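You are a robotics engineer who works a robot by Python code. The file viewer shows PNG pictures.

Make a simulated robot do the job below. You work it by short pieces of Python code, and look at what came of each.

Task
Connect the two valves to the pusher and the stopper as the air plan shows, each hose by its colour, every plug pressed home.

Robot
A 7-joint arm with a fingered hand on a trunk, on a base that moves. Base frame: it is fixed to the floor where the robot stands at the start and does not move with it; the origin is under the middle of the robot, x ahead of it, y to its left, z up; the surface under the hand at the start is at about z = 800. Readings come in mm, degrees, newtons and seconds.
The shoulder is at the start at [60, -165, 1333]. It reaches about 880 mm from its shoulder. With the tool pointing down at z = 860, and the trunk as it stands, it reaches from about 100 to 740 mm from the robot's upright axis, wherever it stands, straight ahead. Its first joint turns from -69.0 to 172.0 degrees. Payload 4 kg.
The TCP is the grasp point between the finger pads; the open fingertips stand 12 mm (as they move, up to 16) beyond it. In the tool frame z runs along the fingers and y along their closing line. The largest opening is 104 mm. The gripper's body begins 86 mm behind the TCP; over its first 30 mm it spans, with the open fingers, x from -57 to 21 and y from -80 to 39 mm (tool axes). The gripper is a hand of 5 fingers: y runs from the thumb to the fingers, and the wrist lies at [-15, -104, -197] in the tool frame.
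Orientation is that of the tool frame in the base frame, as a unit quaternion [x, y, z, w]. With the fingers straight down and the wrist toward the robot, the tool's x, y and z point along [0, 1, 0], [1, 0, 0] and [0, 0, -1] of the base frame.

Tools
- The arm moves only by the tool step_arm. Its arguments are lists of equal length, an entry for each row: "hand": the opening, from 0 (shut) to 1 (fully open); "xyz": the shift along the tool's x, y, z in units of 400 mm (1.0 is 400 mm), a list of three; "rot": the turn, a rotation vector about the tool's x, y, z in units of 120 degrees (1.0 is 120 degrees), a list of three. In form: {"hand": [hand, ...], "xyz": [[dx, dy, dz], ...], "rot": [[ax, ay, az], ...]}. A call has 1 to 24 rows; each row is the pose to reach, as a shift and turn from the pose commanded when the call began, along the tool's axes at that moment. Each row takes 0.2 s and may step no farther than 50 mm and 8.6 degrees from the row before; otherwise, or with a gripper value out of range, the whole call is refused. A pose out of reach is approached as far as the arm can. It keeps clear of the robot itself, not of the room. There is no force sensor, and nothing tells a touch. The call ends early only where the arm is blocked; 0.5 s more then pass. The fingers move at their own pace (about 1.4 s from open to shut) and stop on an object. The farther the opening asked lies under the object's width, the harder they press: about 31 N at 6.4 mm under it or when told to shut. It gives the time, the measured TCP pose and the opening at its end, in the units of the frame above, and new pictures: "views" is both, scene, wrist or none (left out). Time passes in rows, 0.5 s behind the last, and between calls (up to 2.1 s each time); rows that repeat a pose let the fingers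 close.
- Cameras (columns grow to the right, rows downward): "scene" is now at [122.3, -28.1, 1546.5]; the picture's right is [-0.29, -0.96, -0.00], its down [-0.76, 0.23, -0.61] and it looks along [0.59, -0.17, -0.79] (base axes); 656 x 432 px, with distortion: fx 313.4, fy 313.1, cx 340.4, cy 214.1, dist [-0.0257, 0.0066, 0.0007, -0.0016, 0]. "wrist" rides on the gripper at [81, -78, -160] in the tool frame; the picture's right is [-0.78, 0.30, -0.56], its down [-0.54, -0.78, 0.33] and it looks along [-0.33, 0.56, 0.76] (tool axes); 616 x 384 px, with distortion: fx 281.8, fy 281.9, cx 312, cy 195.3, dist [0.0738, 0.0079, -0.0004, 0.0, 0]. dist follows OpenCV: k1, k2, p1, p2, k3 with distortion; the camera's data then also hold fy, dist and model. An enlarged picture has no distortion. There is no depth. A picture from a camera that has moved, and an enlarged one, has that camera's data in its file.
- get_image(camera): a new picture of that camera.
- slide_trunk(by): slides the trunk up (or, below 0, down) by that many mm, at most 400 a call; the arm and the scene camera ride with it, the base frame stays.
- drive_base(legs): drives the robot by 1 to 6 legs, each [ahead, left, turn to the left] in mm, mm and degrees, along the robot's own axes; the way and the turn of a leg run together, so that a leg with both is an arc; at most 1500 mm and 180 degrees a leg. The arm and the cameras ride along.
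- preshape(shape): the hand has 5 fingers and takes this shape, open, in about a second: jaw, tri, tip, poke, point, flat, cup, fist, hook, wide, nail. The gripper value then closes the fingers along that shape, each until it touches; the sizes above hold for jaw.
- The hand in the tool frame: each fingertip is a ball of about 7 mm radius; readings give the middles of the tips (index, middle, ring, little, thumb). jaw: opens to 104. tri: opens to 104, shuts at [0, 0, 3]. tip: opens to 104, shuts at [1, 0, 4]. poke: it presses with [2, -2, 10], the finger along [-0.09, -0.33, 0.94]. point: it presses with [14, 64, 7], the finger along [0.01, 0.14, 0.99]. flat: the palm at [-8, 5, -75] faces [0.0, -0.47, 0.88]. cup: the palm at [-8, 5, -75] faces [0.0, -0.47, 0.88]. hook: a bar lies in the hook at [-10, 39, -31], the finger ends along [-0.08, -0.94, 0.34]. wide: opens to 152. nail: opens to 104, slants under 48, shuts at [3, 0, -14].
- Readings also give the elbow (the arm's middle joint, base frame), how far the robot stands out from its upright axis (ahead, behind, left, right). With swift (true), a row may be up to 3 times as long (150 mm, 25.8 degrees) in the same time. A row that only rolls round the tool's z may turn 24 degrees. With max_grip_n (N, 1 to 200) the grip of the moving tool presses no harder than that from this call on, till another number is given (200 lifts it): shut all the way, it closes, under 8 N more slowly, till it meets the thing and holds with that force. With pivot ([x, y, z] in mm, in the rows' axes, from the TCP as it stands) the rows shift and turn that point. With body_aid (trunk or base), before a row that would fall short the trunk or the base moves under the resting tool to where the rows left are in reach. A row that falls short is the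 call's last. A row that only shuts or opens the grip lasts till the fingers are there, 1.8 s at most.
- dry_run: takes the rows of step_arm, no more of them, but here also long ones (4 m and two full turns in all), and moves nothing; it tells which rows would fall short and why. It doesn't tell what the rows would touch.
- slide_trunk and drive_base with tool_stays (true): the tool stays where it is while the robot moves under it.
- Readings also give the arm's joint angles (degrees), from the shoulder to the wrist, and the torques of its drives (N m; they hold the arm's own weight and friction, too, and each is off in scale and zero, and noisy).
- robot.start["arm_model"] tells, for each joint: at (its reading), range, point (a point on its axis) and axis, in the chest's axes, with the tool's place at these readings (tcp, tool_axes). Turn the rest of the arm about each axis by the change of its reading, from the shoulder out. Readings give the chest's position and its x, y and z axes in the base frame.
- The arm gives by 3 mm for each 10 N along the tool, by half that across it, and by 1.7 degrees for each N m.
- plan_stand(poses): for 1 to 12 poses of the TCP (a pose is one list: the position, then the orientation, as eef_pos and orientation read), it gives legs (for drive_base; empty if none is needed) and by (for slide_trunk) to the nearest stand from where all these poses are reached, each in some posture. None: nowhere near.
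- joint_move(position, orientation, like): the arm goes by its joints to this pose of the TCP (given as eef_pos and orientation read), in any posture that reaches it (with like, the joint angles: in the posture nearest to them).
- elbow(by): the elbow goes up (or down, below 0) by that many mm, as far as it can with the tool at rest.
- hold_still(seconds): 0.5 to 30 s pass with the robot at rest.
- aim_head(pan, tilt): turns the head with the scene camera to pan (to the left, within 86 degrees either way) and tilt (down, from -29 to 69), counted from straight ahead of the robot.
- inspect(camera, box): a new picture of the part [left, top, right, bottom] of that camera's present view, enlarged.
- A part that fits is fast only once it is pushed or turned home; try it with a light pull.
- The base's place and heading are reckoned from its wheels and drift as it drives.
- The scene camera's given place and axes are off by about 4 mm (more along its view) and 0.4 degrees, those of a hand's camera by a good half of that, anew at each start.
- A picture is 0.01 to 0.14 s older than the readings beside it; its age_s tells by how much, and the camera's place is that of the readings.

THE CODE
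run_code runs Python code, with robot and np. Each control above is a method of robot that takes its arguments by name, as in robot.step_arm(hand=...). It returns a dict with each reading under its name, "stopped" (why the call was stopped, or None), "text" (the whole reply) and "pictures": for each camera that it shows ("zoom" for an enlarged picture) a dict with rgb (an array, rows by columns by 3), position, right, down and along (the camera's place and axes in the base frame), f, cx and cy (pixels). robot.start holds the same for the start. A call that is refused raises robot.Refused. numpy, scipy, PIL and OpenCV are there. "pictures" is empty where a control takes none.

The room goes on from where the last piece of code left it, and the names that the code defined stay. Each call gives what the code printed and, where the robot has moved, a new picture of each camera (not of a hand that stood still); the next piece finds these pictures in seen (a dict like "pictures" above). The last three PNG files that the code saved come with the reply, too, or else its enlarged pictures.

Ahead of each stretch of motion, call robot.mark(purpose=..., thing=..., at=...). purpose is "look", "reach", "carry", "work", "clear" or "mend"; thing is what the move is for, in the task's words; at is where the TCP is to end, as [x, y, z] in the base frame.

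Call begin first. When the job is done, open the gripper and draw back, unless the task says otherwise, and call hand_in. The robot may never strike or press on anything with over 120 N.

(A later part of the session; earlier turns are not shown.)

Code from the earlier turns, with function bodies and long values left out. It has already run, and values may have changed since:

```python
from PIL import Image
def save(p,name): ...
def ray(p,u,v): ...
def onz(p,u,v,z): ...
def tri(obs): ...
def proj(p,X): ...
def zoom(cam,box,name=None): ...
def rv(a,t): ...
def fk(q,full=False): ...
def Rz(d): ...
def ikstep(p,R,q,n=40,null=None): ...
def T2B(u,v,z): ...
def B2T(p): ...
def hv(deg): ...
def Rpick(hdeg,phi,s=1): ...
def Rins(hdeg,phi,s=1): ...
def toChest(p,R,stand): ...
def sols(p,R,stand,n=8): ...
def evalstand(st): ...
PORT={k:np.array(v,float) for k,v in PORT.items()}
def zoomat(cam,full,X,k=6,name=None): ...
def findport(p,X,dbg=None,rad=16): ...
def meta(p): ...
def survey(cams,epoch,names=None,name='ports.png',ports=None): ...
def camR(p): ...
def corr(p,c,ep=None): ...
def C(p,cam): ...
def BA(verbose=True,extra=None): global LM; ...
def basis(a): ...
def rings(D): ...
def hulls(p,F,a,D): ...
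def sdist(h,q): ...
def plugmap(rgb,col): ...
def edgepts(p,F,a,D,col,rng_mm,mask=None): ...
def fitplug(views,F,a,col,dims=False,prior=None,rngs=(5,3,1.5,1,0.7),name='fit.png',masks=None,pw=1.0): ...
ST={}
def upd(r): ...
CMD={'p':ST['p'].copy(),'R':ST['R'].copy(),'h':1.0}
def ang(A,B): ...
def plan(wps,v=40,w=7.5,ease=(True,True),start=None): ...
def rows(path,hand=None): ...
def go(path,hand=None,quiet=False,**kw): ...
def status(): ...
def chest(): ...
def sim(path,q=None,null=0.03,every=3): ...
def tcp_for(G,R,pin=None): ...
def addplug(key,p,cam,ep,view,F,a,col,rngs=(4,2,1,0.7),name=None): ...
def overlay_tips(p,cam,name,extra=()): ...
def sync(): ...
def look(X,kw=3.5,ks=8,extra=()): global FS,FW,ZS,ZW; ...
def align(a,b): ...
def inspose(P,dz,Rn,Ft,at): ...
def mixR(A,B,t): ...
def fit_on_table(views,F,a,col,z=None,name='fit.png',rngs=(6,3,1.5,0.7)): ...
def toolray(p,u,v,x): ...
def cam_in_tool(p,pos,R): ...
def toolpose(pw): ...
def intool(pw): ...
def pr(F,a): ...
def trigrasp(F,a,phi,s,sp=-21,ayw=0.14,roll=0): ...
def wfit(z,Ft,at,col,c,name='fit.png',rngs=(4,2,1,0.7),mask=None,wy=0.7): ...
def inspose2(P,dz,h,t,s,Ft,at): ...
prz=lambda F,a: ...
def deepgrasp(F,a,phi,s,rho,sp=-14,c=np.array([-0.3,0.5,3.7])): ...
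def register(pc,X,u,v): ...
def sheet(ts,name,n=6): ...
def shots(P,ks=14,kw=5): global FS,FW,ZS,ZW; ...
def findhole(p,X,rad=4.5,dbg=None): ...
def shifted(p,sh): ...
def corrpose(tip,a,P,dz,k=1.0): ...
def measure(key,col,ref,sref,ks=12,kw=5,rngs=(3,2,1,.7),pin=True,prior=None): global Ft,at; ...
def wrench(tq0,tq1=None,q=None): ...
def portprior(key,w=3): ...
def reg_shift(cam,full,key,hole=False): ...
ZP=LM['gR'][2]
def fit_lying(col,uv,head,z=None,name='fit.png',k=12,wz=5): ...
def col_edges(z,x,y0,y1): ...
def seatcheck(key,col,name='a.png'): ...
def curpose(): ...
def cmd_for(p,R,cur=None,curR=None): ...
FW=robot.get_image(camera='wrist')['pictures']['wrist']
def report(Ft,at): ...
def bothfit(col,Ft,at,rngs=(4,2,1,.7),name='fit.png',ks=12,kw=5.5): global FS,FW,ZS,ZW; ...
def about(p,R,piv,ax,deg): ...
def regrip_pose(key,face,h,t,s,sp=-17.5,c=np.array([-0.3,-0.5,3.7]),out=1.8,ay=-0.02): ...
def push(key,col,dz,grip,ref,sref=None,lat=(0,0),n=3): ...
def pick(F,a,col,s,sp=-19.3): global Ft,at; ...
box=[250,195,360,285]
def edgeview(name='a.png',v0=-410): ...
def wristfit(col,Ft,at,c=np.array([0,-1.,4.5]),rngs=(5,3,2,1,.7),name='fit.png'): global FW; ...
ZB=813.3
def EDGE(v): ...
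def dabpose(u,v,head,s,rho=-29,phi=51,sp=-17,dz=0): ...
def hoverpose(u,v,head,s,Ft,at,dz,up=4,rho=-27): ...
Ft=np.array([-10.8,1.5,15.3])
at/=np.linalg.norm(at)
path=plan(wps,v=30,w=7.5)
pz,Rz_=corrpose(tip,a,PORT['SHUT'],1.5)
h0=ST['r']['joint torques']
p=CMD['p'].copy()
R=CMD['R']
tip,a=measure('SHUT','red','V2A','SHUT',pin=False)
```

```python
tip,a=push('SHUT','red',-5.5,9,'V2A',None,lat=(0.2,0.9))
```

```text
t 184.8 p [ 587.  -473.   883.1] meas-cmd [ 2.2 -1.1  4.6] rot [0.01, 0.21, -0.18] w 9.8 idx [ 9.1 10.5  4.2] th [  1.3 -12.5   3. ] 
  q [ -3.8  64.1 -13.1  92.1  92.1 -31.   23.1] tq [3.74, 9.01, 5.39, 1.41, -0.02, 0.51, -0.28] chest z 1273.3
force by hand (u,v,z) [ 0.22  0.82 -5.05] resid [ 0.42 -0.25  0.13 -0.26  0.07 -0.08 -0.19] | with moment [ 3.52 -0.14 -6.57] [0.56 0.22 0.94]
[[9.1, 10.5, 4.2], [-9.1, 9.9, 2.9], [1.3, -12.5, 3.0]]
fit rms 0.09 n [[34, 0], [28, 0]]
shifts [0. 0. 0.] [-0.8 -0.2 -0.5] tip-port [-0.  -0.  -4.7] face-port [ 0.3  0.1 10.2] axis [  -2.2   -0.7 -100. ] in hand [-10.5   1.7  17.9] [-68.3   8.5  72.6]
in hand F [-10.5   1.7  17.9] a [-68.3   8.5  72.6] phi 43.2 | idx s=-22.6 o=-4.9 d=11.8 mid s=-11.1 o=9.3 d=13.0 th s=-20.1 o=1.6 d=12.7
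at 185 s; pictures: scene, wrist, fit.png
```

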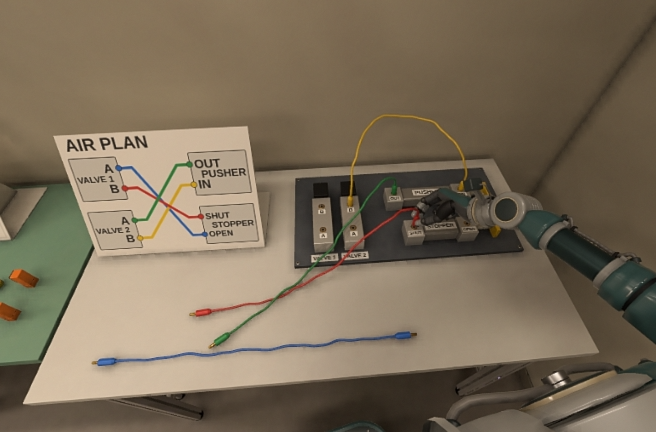

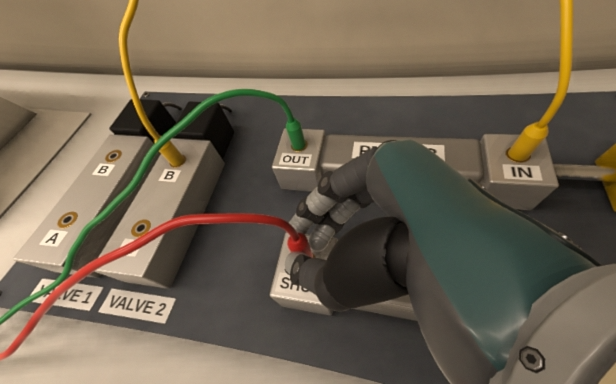

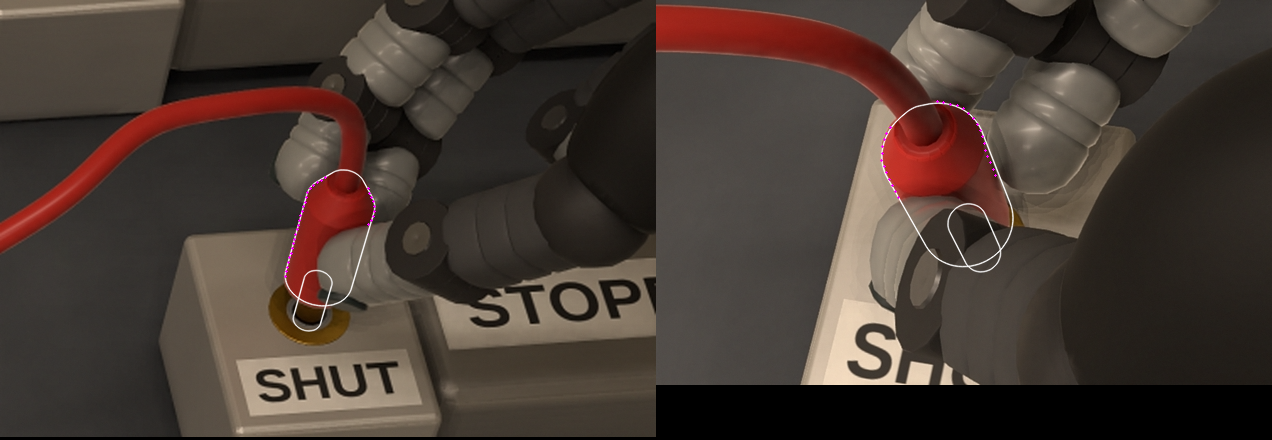

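```python
tip,a=push('SHUT','red',-6,13,'V2A',None,lat=(-1.3,0.4))
```

```text
t 185.8 p [ 585.8 -472.   879.1] meas-cmd [ 2.2 -0.7  6.6] rot [-0.22, -0.09, -0.21] w 9.9 idx [9.3 9.9 4.3] th [  0.5 -11.    1.9] 
  q [ -3.9  63.5 -13.3  91.8  91.8 -30.6  22.7] tq [3.27, 8.59, 4.17, 1.43, -0.14, -0.15, -0.28] chest z 1273.3
force by hand (u,v,z) [-1.76  1.08 -5.95] resid [ 1.08 -0.25 -0.08 -0.33 -0.03 -0.26 -0.14] | with moment [ 5.38  1.69 -8.11] [0.19 0.94 1.18]
[[9.3, 9.9, 4.3], [-9.2, 11.4, 3.1], [0.5, -11.0, 1.9]]
fit rms 0.14 n [[31, 0], [28, 0]]
shifts [0. 0. 0.] [-0.2 -0.1 -0.2] tip-port [-0.  -0.1 -8.9] face-port [0.  0.2 6. ] axis [  -0.4   -2.3 -100. ] in hand [-10.8   2.1  17.7] [-69.1  10.2  71.5]
in hand F [-10.8   2.1  17.7] a [-69.1  10.2  71.5] phi 44.0 | idx s=-22.7 o=-5.1 d=11.4 mid s=-10.6 o=9.0 d=13.8 th s=-20.5 o=2.9 d=11.4
at 186 s; pictures: scene, wrist, fit.png
```

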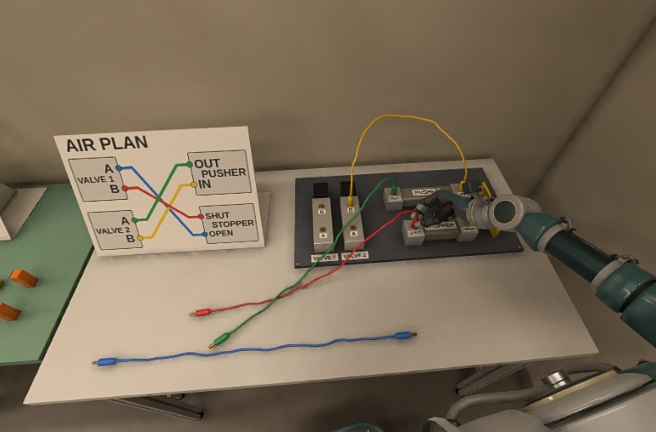

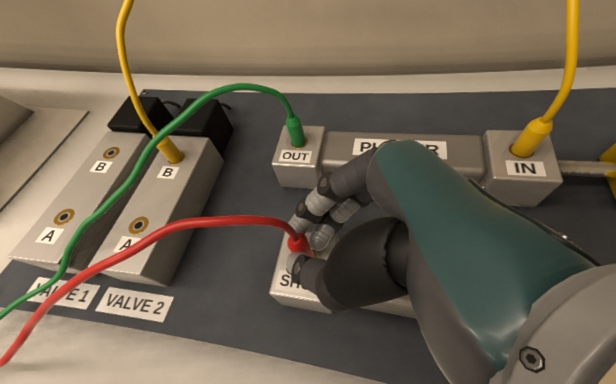

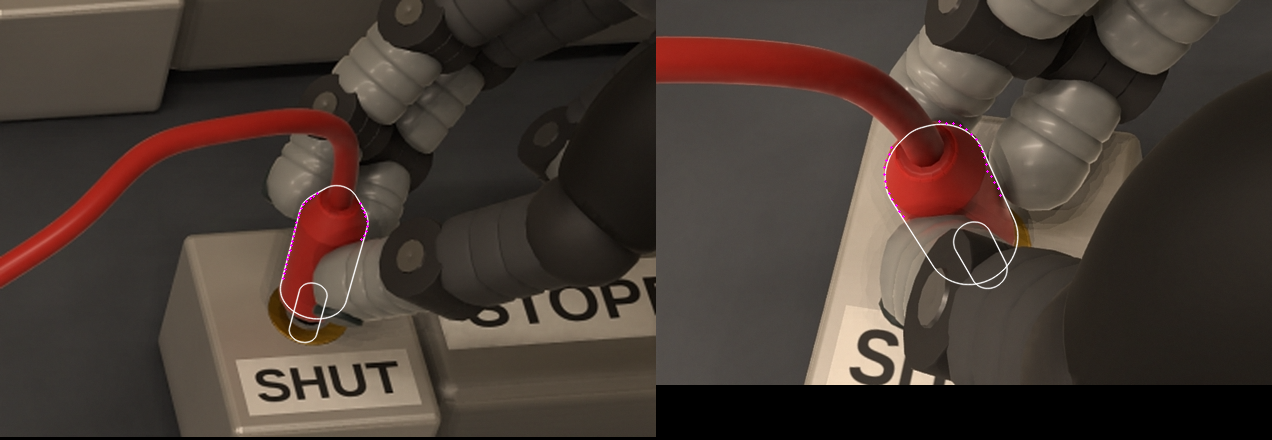

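```python
tip,a=push('SHUT','red',-12.5,20,'V2A',None,lat=(-2.0,0.3),n=4)
```

```text
t 186.8 p [ 584.4 -472.4  872.2] meas-cmd [ 2.7 -1.9 12.2] rot [-0.04, -0.59, -0.15] w 9.0 idx [ 8.4 11.4  3.6] th [  0.5 -11.    1.9] 
  q [ -4.1  62.3 -13.1  90.7  92.6 -30.1  20.6] tq [-0.75, 7.24, -0.22, 0.18, -0.8, -1.7, -0.68] chest z 1273.3
force by hand (u,v,z) [ -5.51   1.1  -13.04] resid [ 1.7  -0.03 -0.45 -0.22 -0.07 -0.32 -0.27] | with moment [  3.79   2.1  -15.69] [0.18 1.18 1.61]
[[8.4, 11.4, 3.6], [-10.0, 11.9, 3.3], [0.5, -11.0, 1.9]]
fit rms 0.12 n [[27, 0], [26, 0]]
shifts [0. 0. 0.] [ 0.5 -0.4 -0.3] tip-port [ -0.   -0.1 -14.6] face-port [-0.   0.   0.3] axis [   0.1   -1.1 -100. ] in hand [-10.2   2.1  17.1] [-68.7   9.6  72. ]
in hand F [-10.2   2.1  17.1] a [-68.7   9.6  72. ] phi 43.7 | idx s=-21.6 o=-4.1 d=12.1 mid s=-9.1 o=9.4 d=14.2 th s=-19.5 o=2.8 d=11.7
at 187 s; pictures: scene, wrist, fit.png
```

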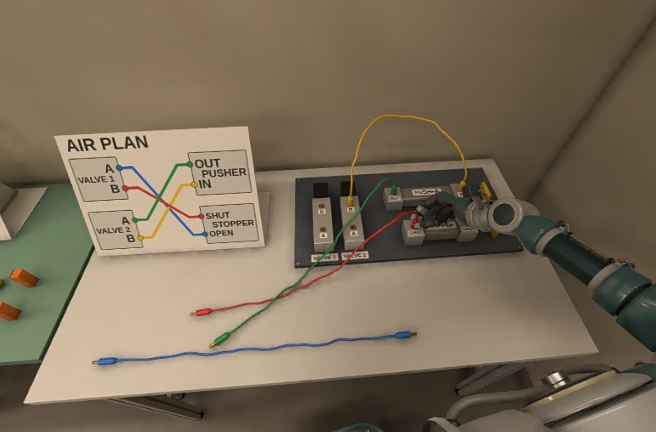

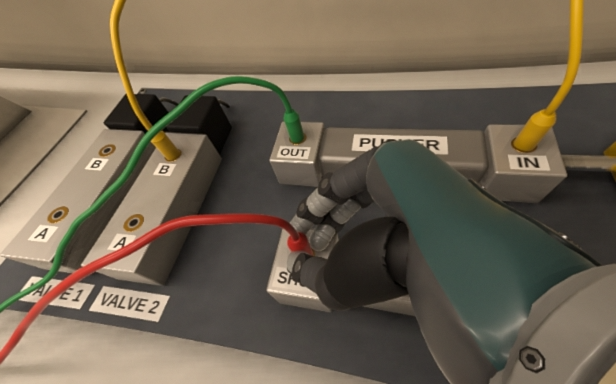

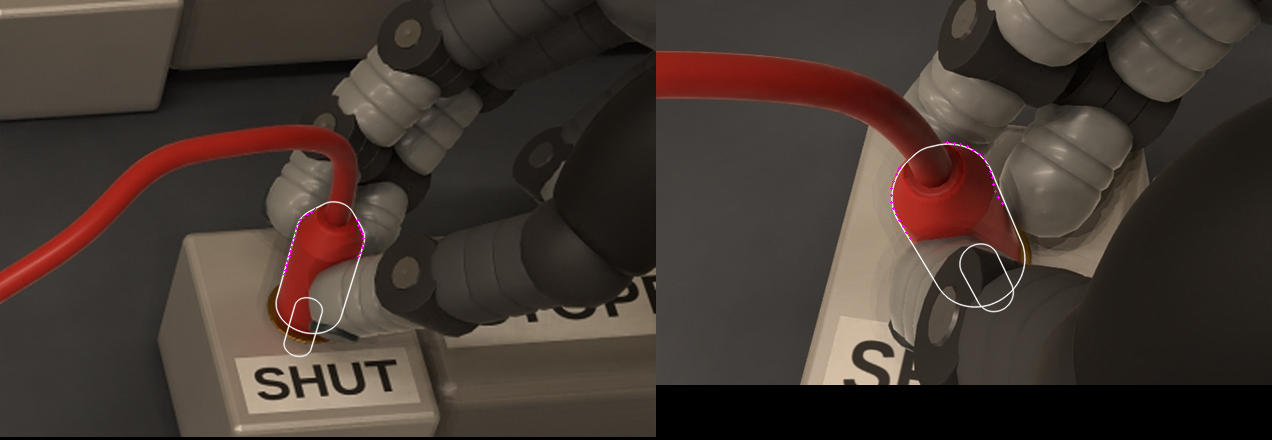

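```python
p=CMD['p'].copy();R=CMD['R'];pt=ST['p']+np.array([0.2,0.3,3.8])
r=go([(p+(pt-p)*k,R) for k in (.35,.7,.9,1)],max_grip_n=11);wrench(h0)
tip,a=measure('SHUT','red','V2A',None,pin=False,prior=portprior('SHUT'));report(Ft,at)
```

```text
t 188.0 p [ 584.  -472.   876.2] meas-cmd [-0.6  0.1  0.2] rot [-0.05, 0.3, -0.15] w 8.4 idx [8.7 9.9 3.8] th [ -2.6 -10.8   3.2] 
  q [ -3.7  64.2 -14.4  91.9  92.2 -29.9  22.9] tq [7.35, 11.14, 9.47, 3.68, 0.65, 1.76, 0.23] chest z 1274.8
force by hand (u,v,z) [0.32 0.13 4.67] resid [-0.27 -0.01  0.14  0.14 -0.03  0.04  0.05] | with moment [-1.35  0.34  5.35] [-0.18 -0.18 -0.36]
fit rms 0.10 n [[24, 0], [27, 0]]
shifts [0. 0. 0.] [-1.   0.4  0.1] tip-port [  0.2   0.  -14.7] face-port [-0.1 -0.1  0.2] axis [   2.1    0.6 -100. ] in hand [-12.9   3.2  20.6] [-66.3  12.9  73.7]
in hand F [-12.9   3.2  20.6] a [-66.3  12.9  73.7] phi 42.0 | idx s=-25.8 o=-4.8 d=11.2 mid s=-15.1 o=8.8 d=13.3 th s=-21.4 o=4.0 d=12.0
at 188 s; pictures: scene, wrist, fit.png
```

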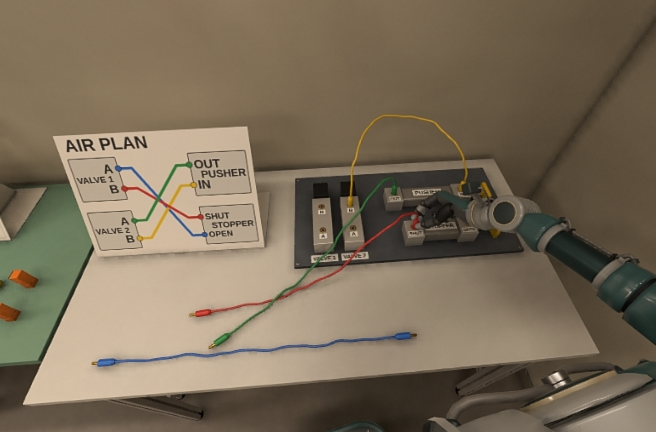

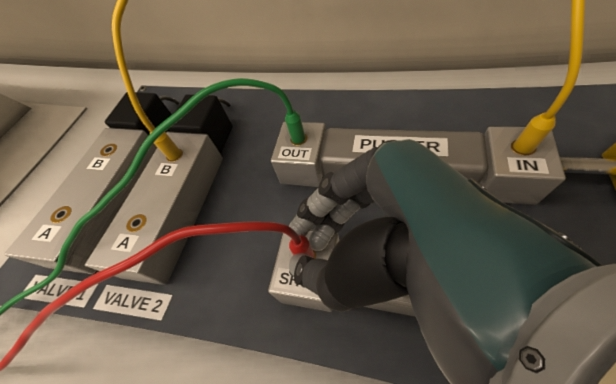

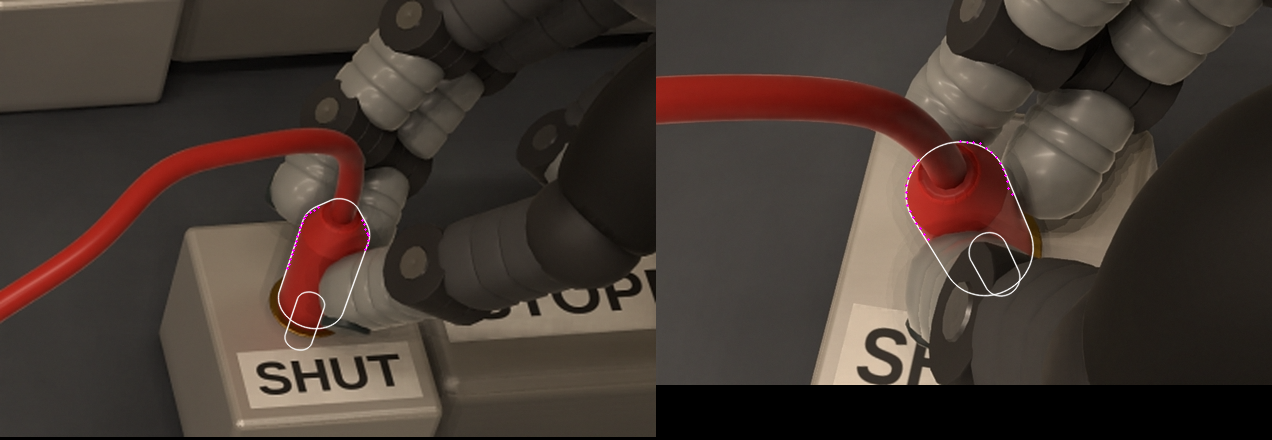

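```python
F,a=fit_lying('green',(220,341),118)
pg,Rg,Ft0,at0=trigrasp(F,a,81,1,sp=-19.3,ayw=0)
print(B2T(pg),ang(Rg,CMD['R']))
R=CMD['R'];p=ST['p']+[0,0,-1.5]
wps=[(p+T2B(-3,-30,24),R),(T2B(590,-340,950),mixR(R,Rg,.25)),(T2B(480,-40,925),mixR(R,Rg,.8)),(pg+T2B(2,-12,42),Rg),(pg+[0,0,10],Rg)]
path=plan(wps,v=46,w=8,start=(p,R));print(len(path))
d=robot.dry_run(**rows(path,0.22));print(d['text'][:500])
```

```text
fit rms 0.10 n [[76, 58]]
green F [440.1 131.4 806.4] heading 122.9 az -0.03
[448.6 118.4 811.3] 53.181561560493364
16
every row is in reach
fingertips at the last pose, as now bent (base frame): [[470.0, 32.0, 821.0], [477.0, 16.0, 820.0], [465.0, -14.0, 884.0], [468.0, -27.0, 886.0], [454.0, 15.0, 818.0]]
at 188 s; pictures: scene, wrist, fit.png
```

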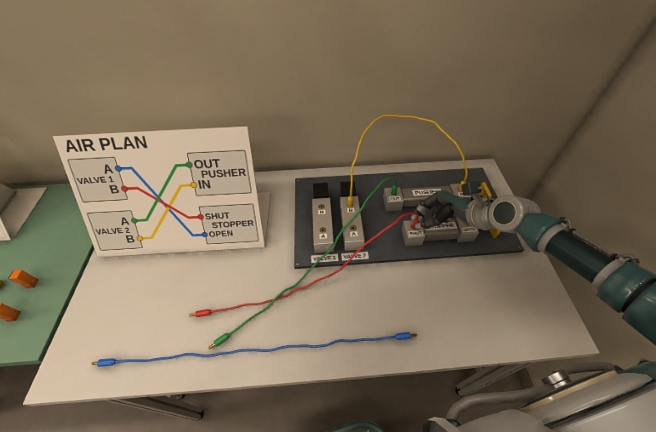

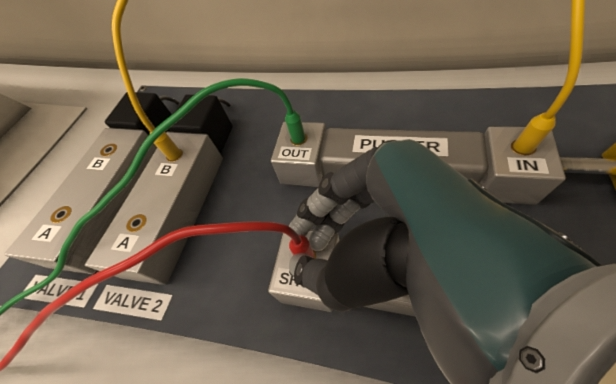

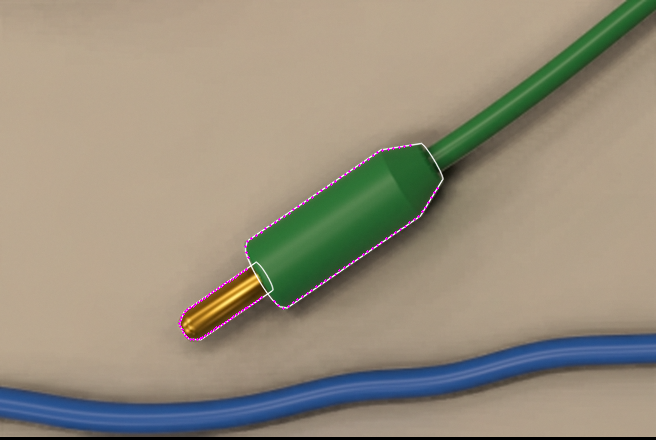

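```python
R=CMD['R']
robot.mark(purpose='clear',thing='red plug in stopper SHUT',at=(ST['p']+T2B(0,-30,25)).tolist())
p1=CMD['p']+[0,0,-2.5]
r=go([(p1,R),(p1,R)],[0.0,0.24],quiet=True);sync();p=CMD['p'].copy()
robot.mark(purpose='reach',thing='green hose, left plug',at=pg.tolist())
wps[0]=(p+T2B(-3,-30,24),R)
path=plan(wps,v=46,w=8)
r=go(path,0.22)
look(pg,4,10)
im=seatcheck('SHUT','red',name='a.png')
tp,tR=toolpose(FW);print('pose from wrist',B2T(tp),'cmd',B2T(CMD['p']),'cur',B2T(curpose()))
Fw,aw=fitplug([C(ZW,'wrist')],F,a,'green',prior=lambda F,a:[((F-13*a)[2]-ZP-1.2)*3,a[2]*30],name='w.png')
print(B2T(Fw),B2T(aw)*100,B2T(F))
```

```text
t 193.7 p [463.9  19.1 820.1] meas-cmd [ 0.4 -1.  -1.2] rot [-0.04, -0.18, 0.16] w 20.8 idx [ 7.7 18.5  4.5] th [  0.1 -19.2   3.7] 
  q [ 12.4  10.3 -61.8 107.1  -9.9 -67.8  48.2] tq [5.15, -2.59, 2.52, 5.12, -0.38, 0.93, 0.03] chest z 1273.7
fit rms 0.13 n [[59, 0]]
SHUT face-port [ 0.1  0.  -3.7] [ -9.5   5.2 -99.4]
pose from wrist [449.7 118.5 821.6] cmd [448.6 118.4 821.3] cur [449.4 118.  820.9]
fit rms 0.06 n [[53, 50]]
[440.2 132.8 808. ] [-55.4  83.3   0.1] [440.1 131.4 806.4]
at 194 s; pictures: scene, wrist, s.png, a.png, w.png
```

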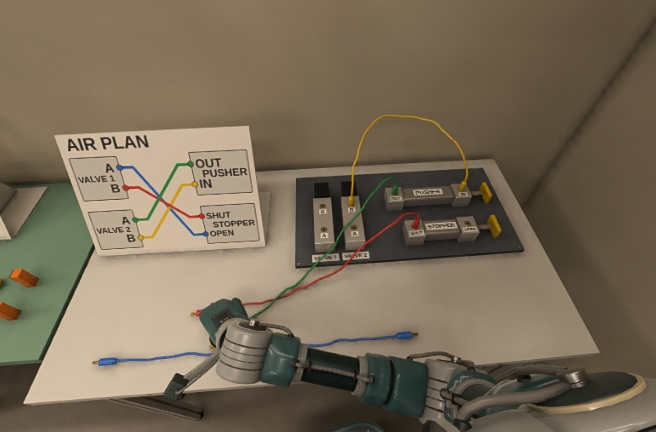

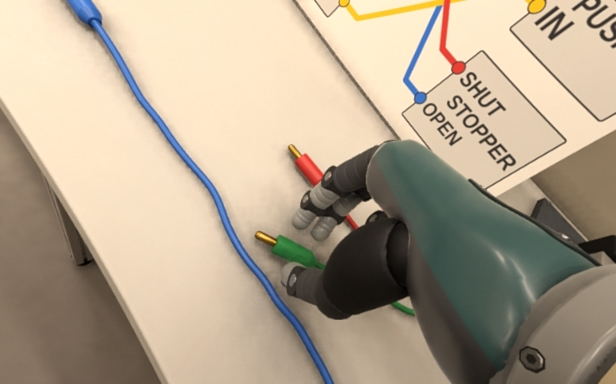

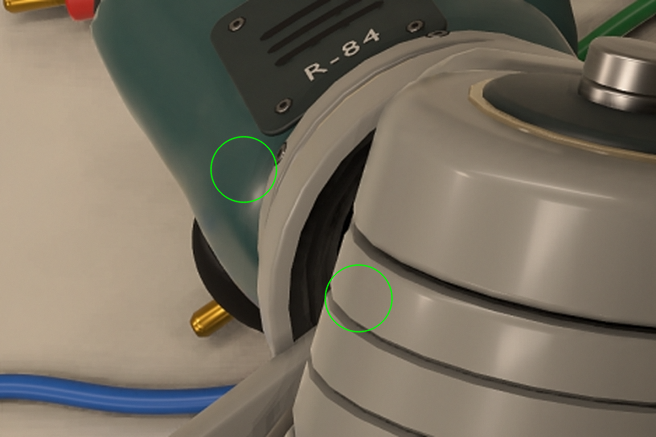

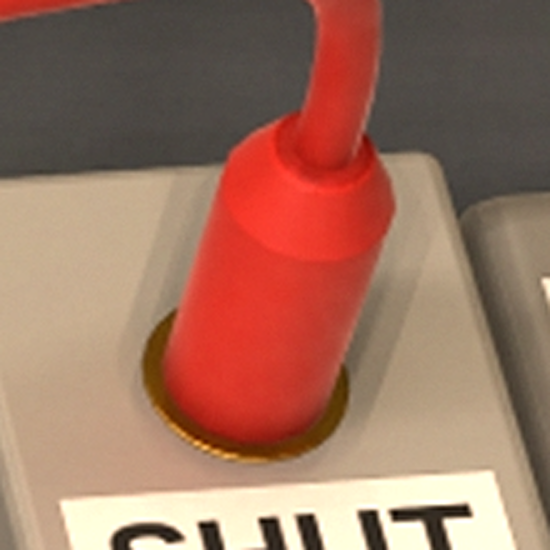

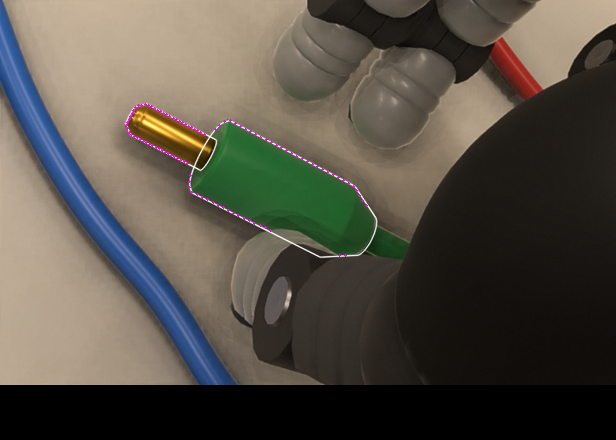

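```python
Fp=Fw.copy();Fp[2]=807.4;ap=aw.copy();ap[2]=0
Rg=pick(Fp,ap,'green',1)
Ft,at=wristfit('green',Ft,at)
```

```text
to go [-0.5  1.8 -9.1]
t 195.9 p [464.1  22.2 813.9] meas-cmd [0.7 0.2 1.2] rot [-0.21, 0.14, 0.15] w 9.3 idx [ 9.6 10.8  4.3] th [ -0.2 -13.1   2.4] 
  q [ 12.3  10.8 -61.3 106.1  -8.  -65.2  48.2] tq [4.39, -1.73, 2.0, 3.64, -0.33, 0.74, -0.02] chest z 1273.1
[[9.6, 10.8, 4.3], [-7.6, 11.0, 4.3], [-0.2, -13.1, 2.4]]
fit rms 0.03 n [[44, 50]]
F [13.1  0.4 11.5] a [98.9 -1.4 14.9] phi 81.4 | idx s=-4.7 o=6.6 d=12.3 mid s=-21.7 o=4.1 d=11.1 th s=-14.3 o=7.1 d=15.4
fit rms 0.03 n [[44, 50]]
F [13.1  0.5 11.6] a [98.8 -1.2 15.4] phi 81.1 | idx s=-4.7 o=6.7 d=12.3 mid s=-21.7 o=4.0 d=11.0 th s=-14.4 o=7.1 d=15.4
centre [450.5 120.5 805.1] axis [-56.7  82.4   0.1] tips [array([452.4, 134.4, 812.8]), array([462.3, 120.5, 810.2]), array([438.2, 112.8, 810.6])]
at 196 s; pictures: scene, wrist, a.png, fit.png
```

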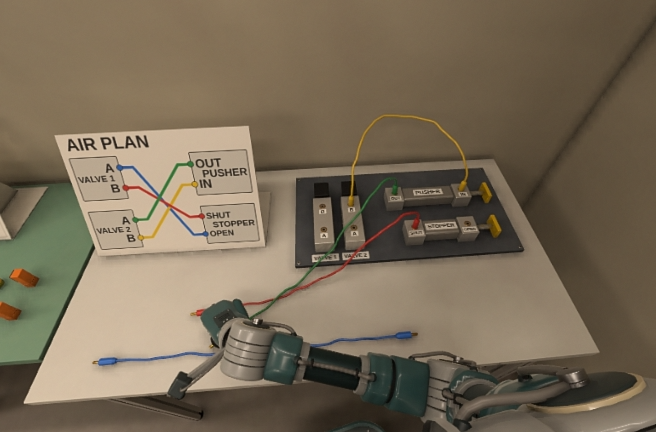

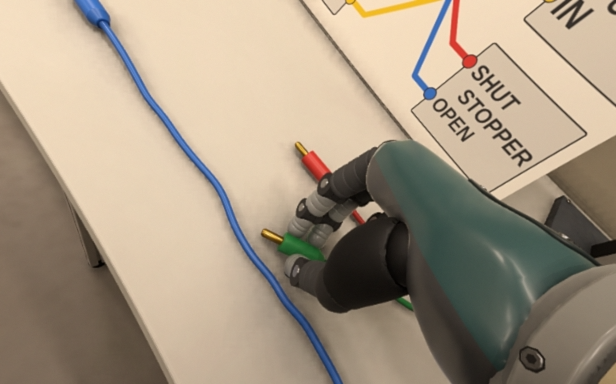

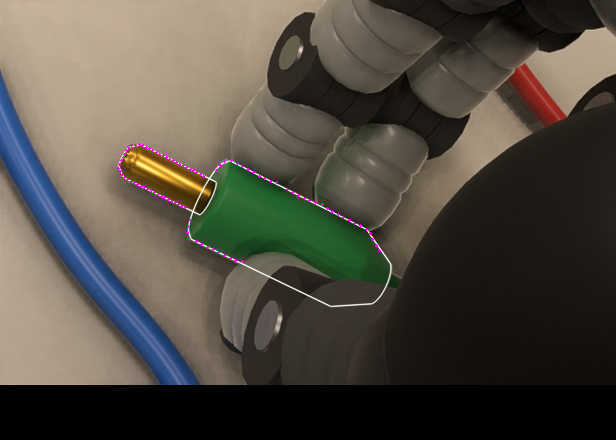

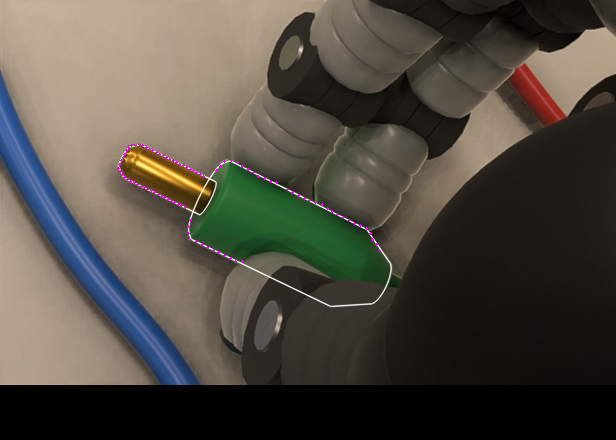

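```python
wrench([5.15,-2.59,2.52,5.12,-0.38,0.93,0.03])
z=zoom('wrist',box);tp,tR=toolpose(FW)
for zz in (805,806.5,808,809.5):
    Fq,aq=fitplug([C(z,'wrist')],tp+tR@Ft,tR@at,'green',prior=lambda F,a:[((F-13*a)[2]-zz)*10,a[2]*30],name=None)
    print(zz,B2T(Fq));report(tR.T@(Fq-tp),tR.T@aq)
im=np.clip(zoom('wrist',[260,200,350,300])['rgb']*1.0,0,255).astype(np.uint8);Image.fromarray(im).save('a.png')
```

```text
force by hand (u,v,z) [ 0.85  1.14 -3.85] resid [-0.01  0.06 -0.25  0.03 -0.05  0.03 -0.02] | with moment [ 0.41  1.06 -4.  ] [ 0.04 -0.14 -0.03]
fit rms 0.03 n [[45, 51]]
805 [442.  132.8 805. ]
in hand F [13.   0.5 11.7] a [98.8 -1.1 15.5] phi 81.1 | idx s=-4.7 o=6.8 d=12.3 mid s=-21.7 o=4.1 d=11.1 th s=-14.4 o=7.1 d=15.5
fit rms 0.05 n [[44, 51]]
806.5 [441.1 132.6 806.5]
in hand F [13.6 -0.2 10.1] a [98.8 -0.9 15.4] phi 81.1 | idx s=-4.9 o=5.2 d=12.1 mid s=-21.9 o=2.5 d=11.3 th s=-14.7 o=5.5 d=14.2
fit rms 0.03 n [[45, 51]]
808 [442.  132.8 805. ]
in hand F [13.1  0.5 11.6] a [98.8 -1.1 15.5] phi 81.1 | idx s=-4.7 o=6.7 d=12.3 mid s=-21.7 o=4.1 d=11.1 th s=-14.4 o=7.1 d=15.5
fit rms 0.03 n [[45, 51]]
809.5 [442.  132.8 805. ]
in hand F [13.   0.5 11.7] a [98.8 -1.1 15.5] phi 81.1 | idx s=-4.7 o=6.8 d=12.3 mid s=-21.6 o=4.1 d=11.1 th s=-14.4 o=7.1 d=15.5
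at 196 s; pictures: a.png
```

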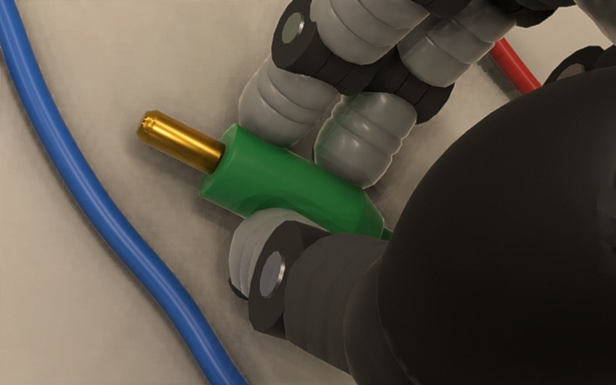

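```python
Fs=np.array([14.0,-0.6,9.2]);as_=at.copy()
VD=-62;HD=98
print(EDGE(VD))
ph,Rh=hoverpose(EDGE(VD)+2.8,VD,HD,1,Fs,as_,6)
print(B2T(ph),ang(Rh,CMD['R']),B2T(Rh@at)*100)
p=CMD['p'].copy();R=CMD['R']
wps=[(p+[0,0,20],R),(T2B(545,45,858),mixR(R,Rh,.55)),(ph+T2B(0,22,14),Rh),(ph,Rh)]
path=plan(wps,v=38,w=6);print(len(path))
d=robot.dry_run(**rows(path,0.0));print(d['text'][:200])
if 'every row is in reach' in d['text']:
    robot.mark(purpose='carry',thing='green hose, left plug (to the board edge for a firm grip)',at=ph.tolist())
    r=go(path,0.0,max_grip_n=5)
    Ft,at=wristfit('green',Fs,at);edgeview('a.png',VD-60)
```

```text
605.877
[606.1 -63.1 832.6] 32.69297505641673 [-17.   98.3   6.2]
10
every row is in reach
fingertips at the last pose, as now bent (base frame): [[590.0, -182.0, 834.0], [591.0, -199.0, 831.0], [547.0, -226.0, 873.0], [543.0, -238.0, 876.0], [569.0, -189.0, 823.0]]
t 198.3 p [ 578.8 -190.6  832.3] meas-cmd [ 0.1  0.2 -0.3] rot [-0.35, -0.01, 0.2] w 8.1 idx [7.5 9.9 3.7] th [ -0.9 -13.6   3.3] 
  q [  1.   28.3 -40.5 109.2 -30.7 -44.5  73.3] tq [4.67, 1.95, 3.37, 4.99, -0.61, 0.76, 0.04] chest z 1274.4
fit rms 0.05 n [[46, 49]]
F [13.5 -1.   9.1] a [99.3 -0.7 11.5] phi 83.4 | idx s=-6.7 o=4.6 d=11.8 mid s=-22.9 o=2.6 d=11.8 th s=-14.9 o=4.1 d=13.4
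centre [609.2 -63.6 826. ] axis [-19.   97.7   9.4] tips [array([615.2, -54.8, 835.8]), array([619.7, -70.2, 832.8]), array([596.2, -65.8, 823.8])]
at 198 s; pictures: scene, wrist, fit.png, a.png
```

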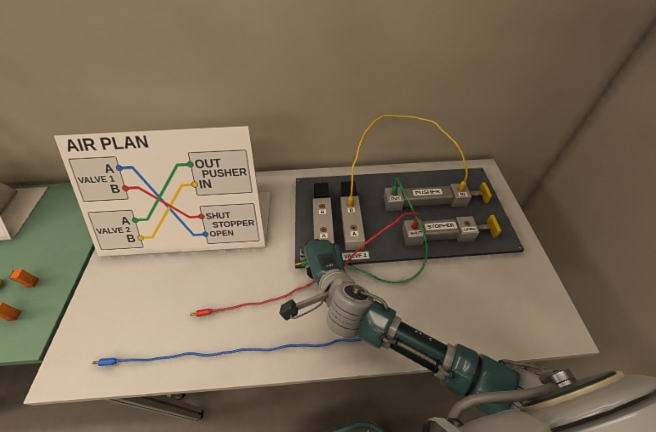

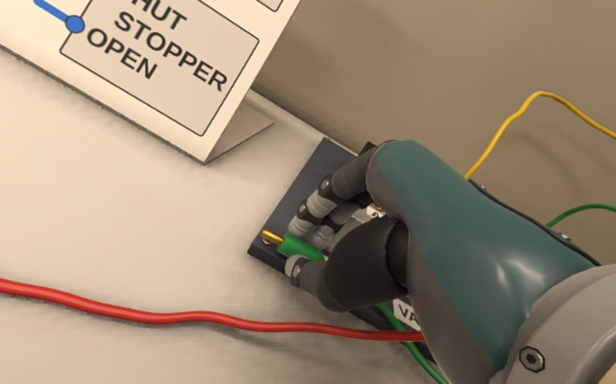

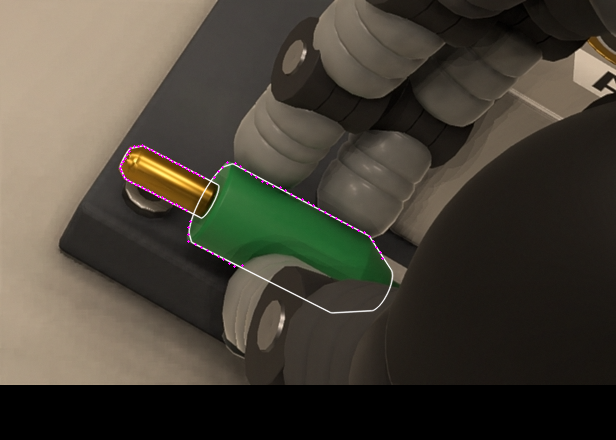

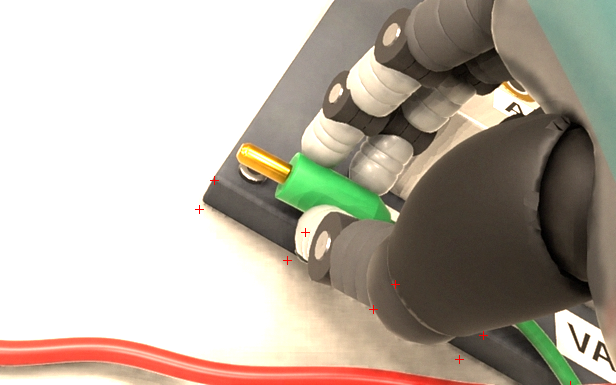

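```python
p=CMD['p'].copy();R=CMD['R'];off=curpose()-CMD['p'];print('off',B2T(off))
c=p+R@(Ft-15*at)
pa,Ra=about(p,R,c,np.array([0,0,1.]),-6);pb,Rb=about(p,R,c,np.array([0,0,1.]),-10)
p1=pa+T2B(-0.2,-2.5,-3.8);p2=pb+T2B(-0.2,-3.5,-6.3)
r=go([(p1,Ra),(p2,Rb),(p2,Rb)],[0,0,0.17],quiet=True,max_grip_n=5)
off=off*0.5+np.array([0,0,0.5])
pd,Rd,Ft,at=dabpose(EDGE(VD)+3.0,-67,88,1,dz=0.6)
path=plan([(pd-off,Rd)],v=20,w=8.0,ease=(False,True));print(len(path),ang(Rb,Rd),B2T(pd-off-p2))
r=go(path,0.17)
Ft,at=wristfit('green',Ft,at,c=np.array([0,0.5,3.7]));edgeview('a.png',VD-60)
```

```text
off [ 0.3 -0.5  0. ]
5 26.23319611268354 [ 0.9 -4.6 -3.5]
t 201.4 p [ 578.4 -198.1  823.4] meas-cmd [0.8 0.3 0.6] rot [-0.09, -0.06, 0.25] w 15.4 idx [ 8.6 15.   4.4] th [ -0.8 -18.8   2.5] 
  q [ -8.8  24.8 -26.4 101.1 -42.5 -13.1  97.1] tq [3.98, 2.2, 3.74, 5.22, -0.33, 0.36, -0.1] chest z 1273.4
fit rms 0.08 n [[67, 32]]
F [12.4  5.6 13.7] a [53.9 45.4 71. ] phi 37.2 | idx s=-4.4 o=2.6 d=13.0 mid s=-13.7 o=-11.5 d=21.1 th s=-26.1 o=-3.7 d=14.6
centre [605.9 -66.8 822.1] axis [52.4 85.1  3.4] tips [array([619.3, -62.9, 831.5]), array([624.5, -76.6, 821.7]), array([591.8, -70.7, 811.1])]
at 201 s; pictures: scene, wrist, fit.png, a.png
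```

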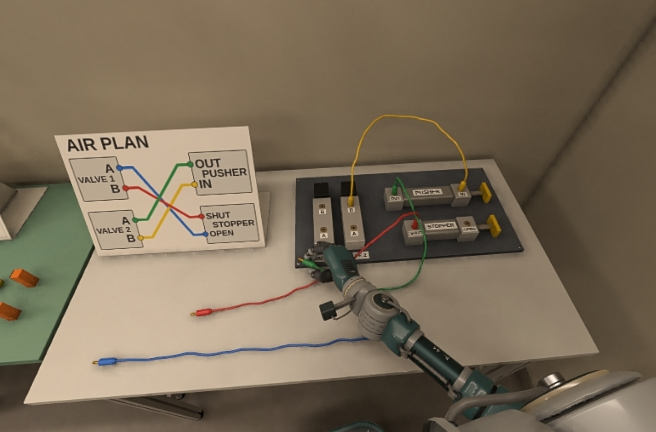

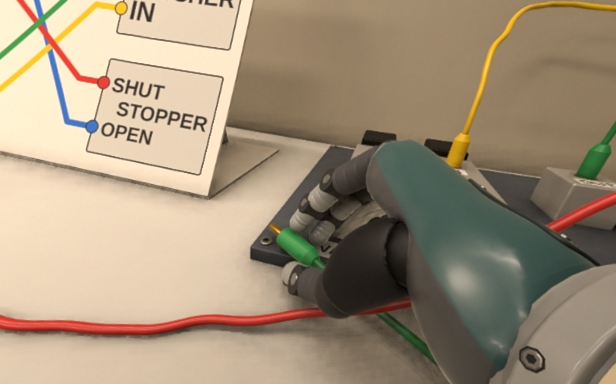

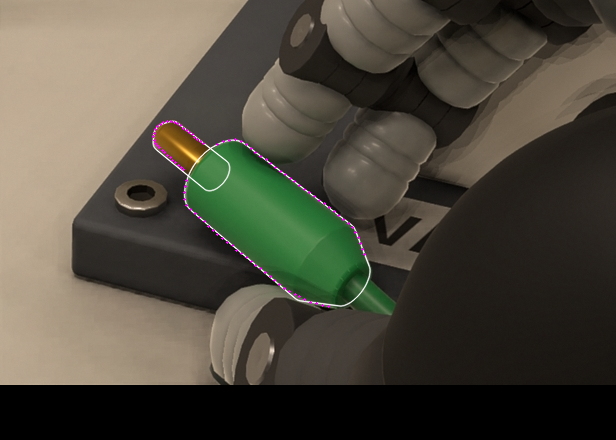

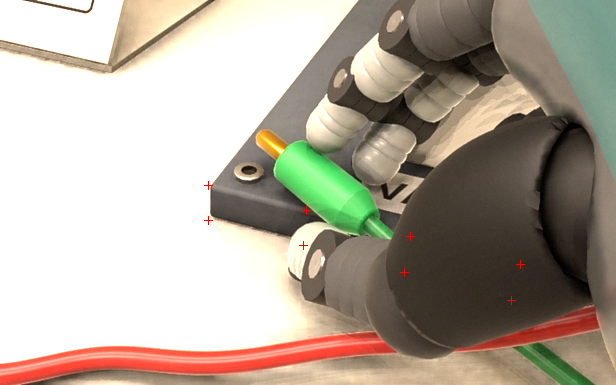

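```python
Ft,at=bothfit('green',Ft,at)
tp,tR=toolpose(FW);print('tool',B2T(tp),'ST',B2T(ST['p']),'cmd',B2T(CMD['p']))
Fq,aq=fitplug([C(ZS,'scene')],tp+tR@Ft,tR@at,'green',prior=lambda F,a:[((F-13*a)[2]-ZB-7)*5,a[2]*10],name=None);print('scene only',B2T(Fq-15*aq),B2T(aq)*100)
```

```text
fit rms 0.12 n [[59, 48], [66, 34]]
in hand F [11.2  6.7 16. ] a [57.3 44.9 68.6] phi 39.9 | idx s=-5.7 o=5.4 d=13.3 mid s=-15.6 o=-8.3 d=19.1 th s=-27.6 o=-0.6 d=14.7
centre [608.4 -66.4 820. ] axis [50.  86.3  6.7]
tool [606.9 -72.  822.4] ST [607.3 -70.3 823.4] cmd [606.6 -70.8 822.8]
fit rms 0.07 n [[59, 47]]
scene only [608.3 -66.5 820.2] [50.5 86.2  5.1]
at 201 s; pictures: fit.png
```

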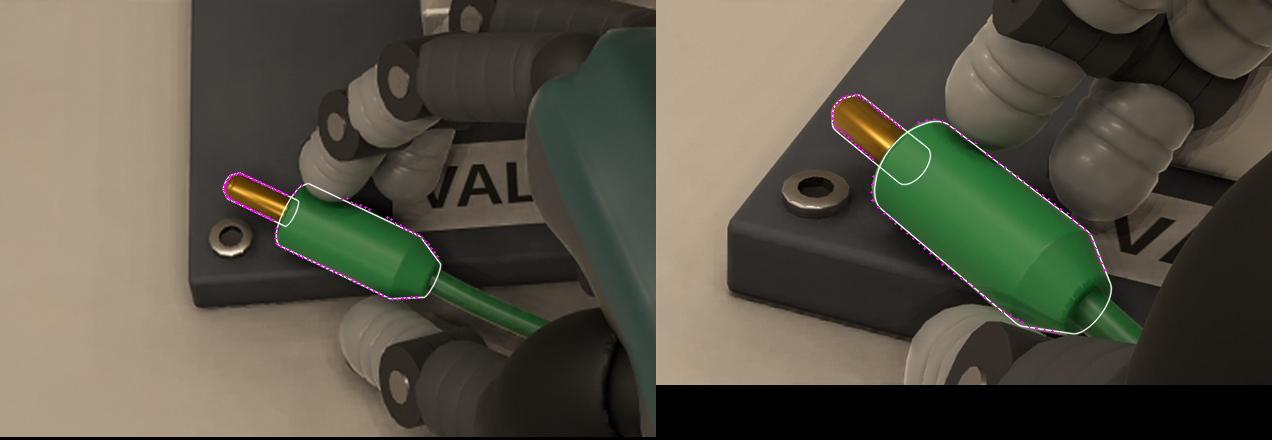

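```python
pd,Rd,Ft,at=dabpose(608.3,-66.5,66,1,dz=0.0,sp=-17.3)
robot.mark(purpose='reach',thing='green hose, left plug (cradle grip)',at=pd.tolist())
path=plan([(pd-np.array([0.3,0,0.1]),Rd)],v=20,w=8.0,ease=(False,True));print(len(path),B2T(pd-CMD['p']))
r=go(path,0.17)
tp,tR=ST['p'],ST['R']
Ft,at=bothfit('green',tR.T@(Fq-tp),tR.T@aq)
```

```text
4 [-1.9  1.1 -0.1]
t 202.7 p [ 577.1 -197.9  822.2] meas-cmd [ 1.4 -0.9 -0.4] rot [0.19, -0.03, 0.13] w 16.2 idx [ 8.4 16.   4.2] th [  0.3 -17.    3.5] 
  q [-14.    8.  -23.2 101.8 -66.7 -30.5 108. ] tq [3.12, -0.08, 0.88, 5.51, -0.37, 0.56, -0.08] chest z 1274.1
fit rms 0.10 n [[62, 47], [70, 46]]
in hand F [15.   3.1 13.4] a [80.2 24.2 54.5] phi 55.8 | idx s=-7.2 o=3.9 d=15.6 mid s=-21.6 o=-6.2 d=19.6 th s=-22.1 o=-0.1 d=15.2
centre [607.2 -66.7 819. ] axis [54.6 81.6 19. ]
at 203 s; pictures: scene, wrist, fit.png
```

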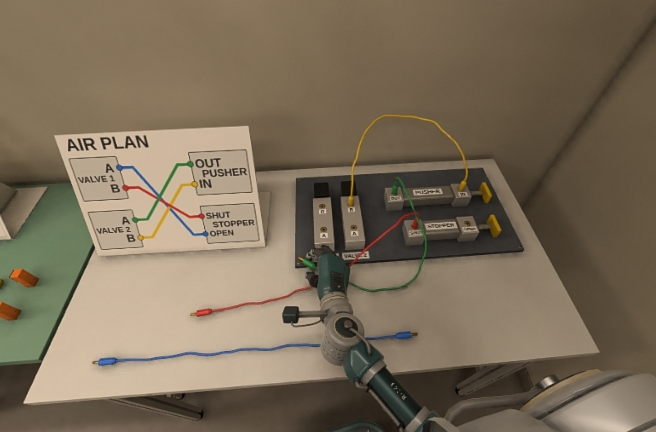

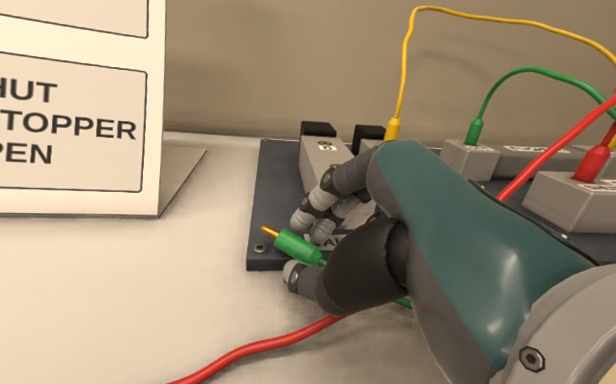

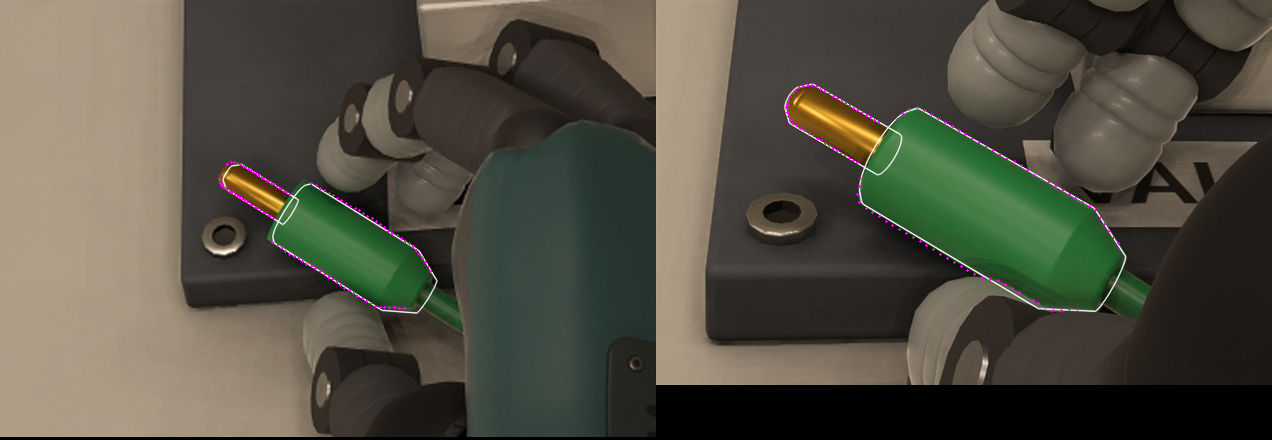

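```python
p=CMD['p'].copy();R=CMD['R']
r=go([(p+[-0.4,0,0],R)],[0.0],max_grip_n=6);print(ST['tips'][[0,1,4]].tolist())
Ft,at=bothfit('green',np.array([13.5,1,14.5]),np.array([.77,.08,.63]),rngs=(5,3,2,1,.7))
Fw_,aw_=wristfit('green',Ft,at,c=np.array([0,-0.5,3.7]),name='a.png')
```

```text
t 204.6 p [ 575.2 -197.4  823.1] meas-cmd [-0.1 -0.4  0.5] rot [0.19, -0.15, 0.28] w 2.1 idx [8.8 9.7 5.9] th [ -0.1 -11.6   3.7] 
  q [-13.6   9.1 -24.1 101.9 -66.4 -31.5 108.7] tq [1.77, -0.05, 0.51, 4.69, -0.31, 0.3, -0.15] chest z 1273.8
[[8.8, 9.7, 5.9], [-8.2, 11.1, 4.3], [-0.1, -11.6, 3.7]]
fit rms 0.10 n [[50, 48], [44, 41]]
in hand F [15.4 -0.5 16.4] a [77.2 -2.  63.5] phi 50.5 | idx s=-12.0 o=3.9 d=10.7 mid s=-26.2 o=-5.6 d=12.5 th s=-19.8 o=-0.0 d=11.5
centre [608.4 -65.6 821.2] axis [38.8 92.1 -1.5]
fit rms 0.09 n [[45, 43]]
F [15.9 -1.6 13.6] a [71.5  2.5 69.9] phi 45.6 | idx s=-10.2 o=0.6 d=11.6 mid s=-23.4 o=-10.1 d=16.7 th s=-18.6 o=-4.1 d=10.4
centre [604.8 -65.5 823.6] axis [46.  88.5 -6.8] tips [array([615.9, -65.4, 829.4]), array([615.5, -80.7, 821.7]), array([597.2, -66.3, 815.6])]
at 205 s; pictures: scene, wrist, fit.png, a.png
```

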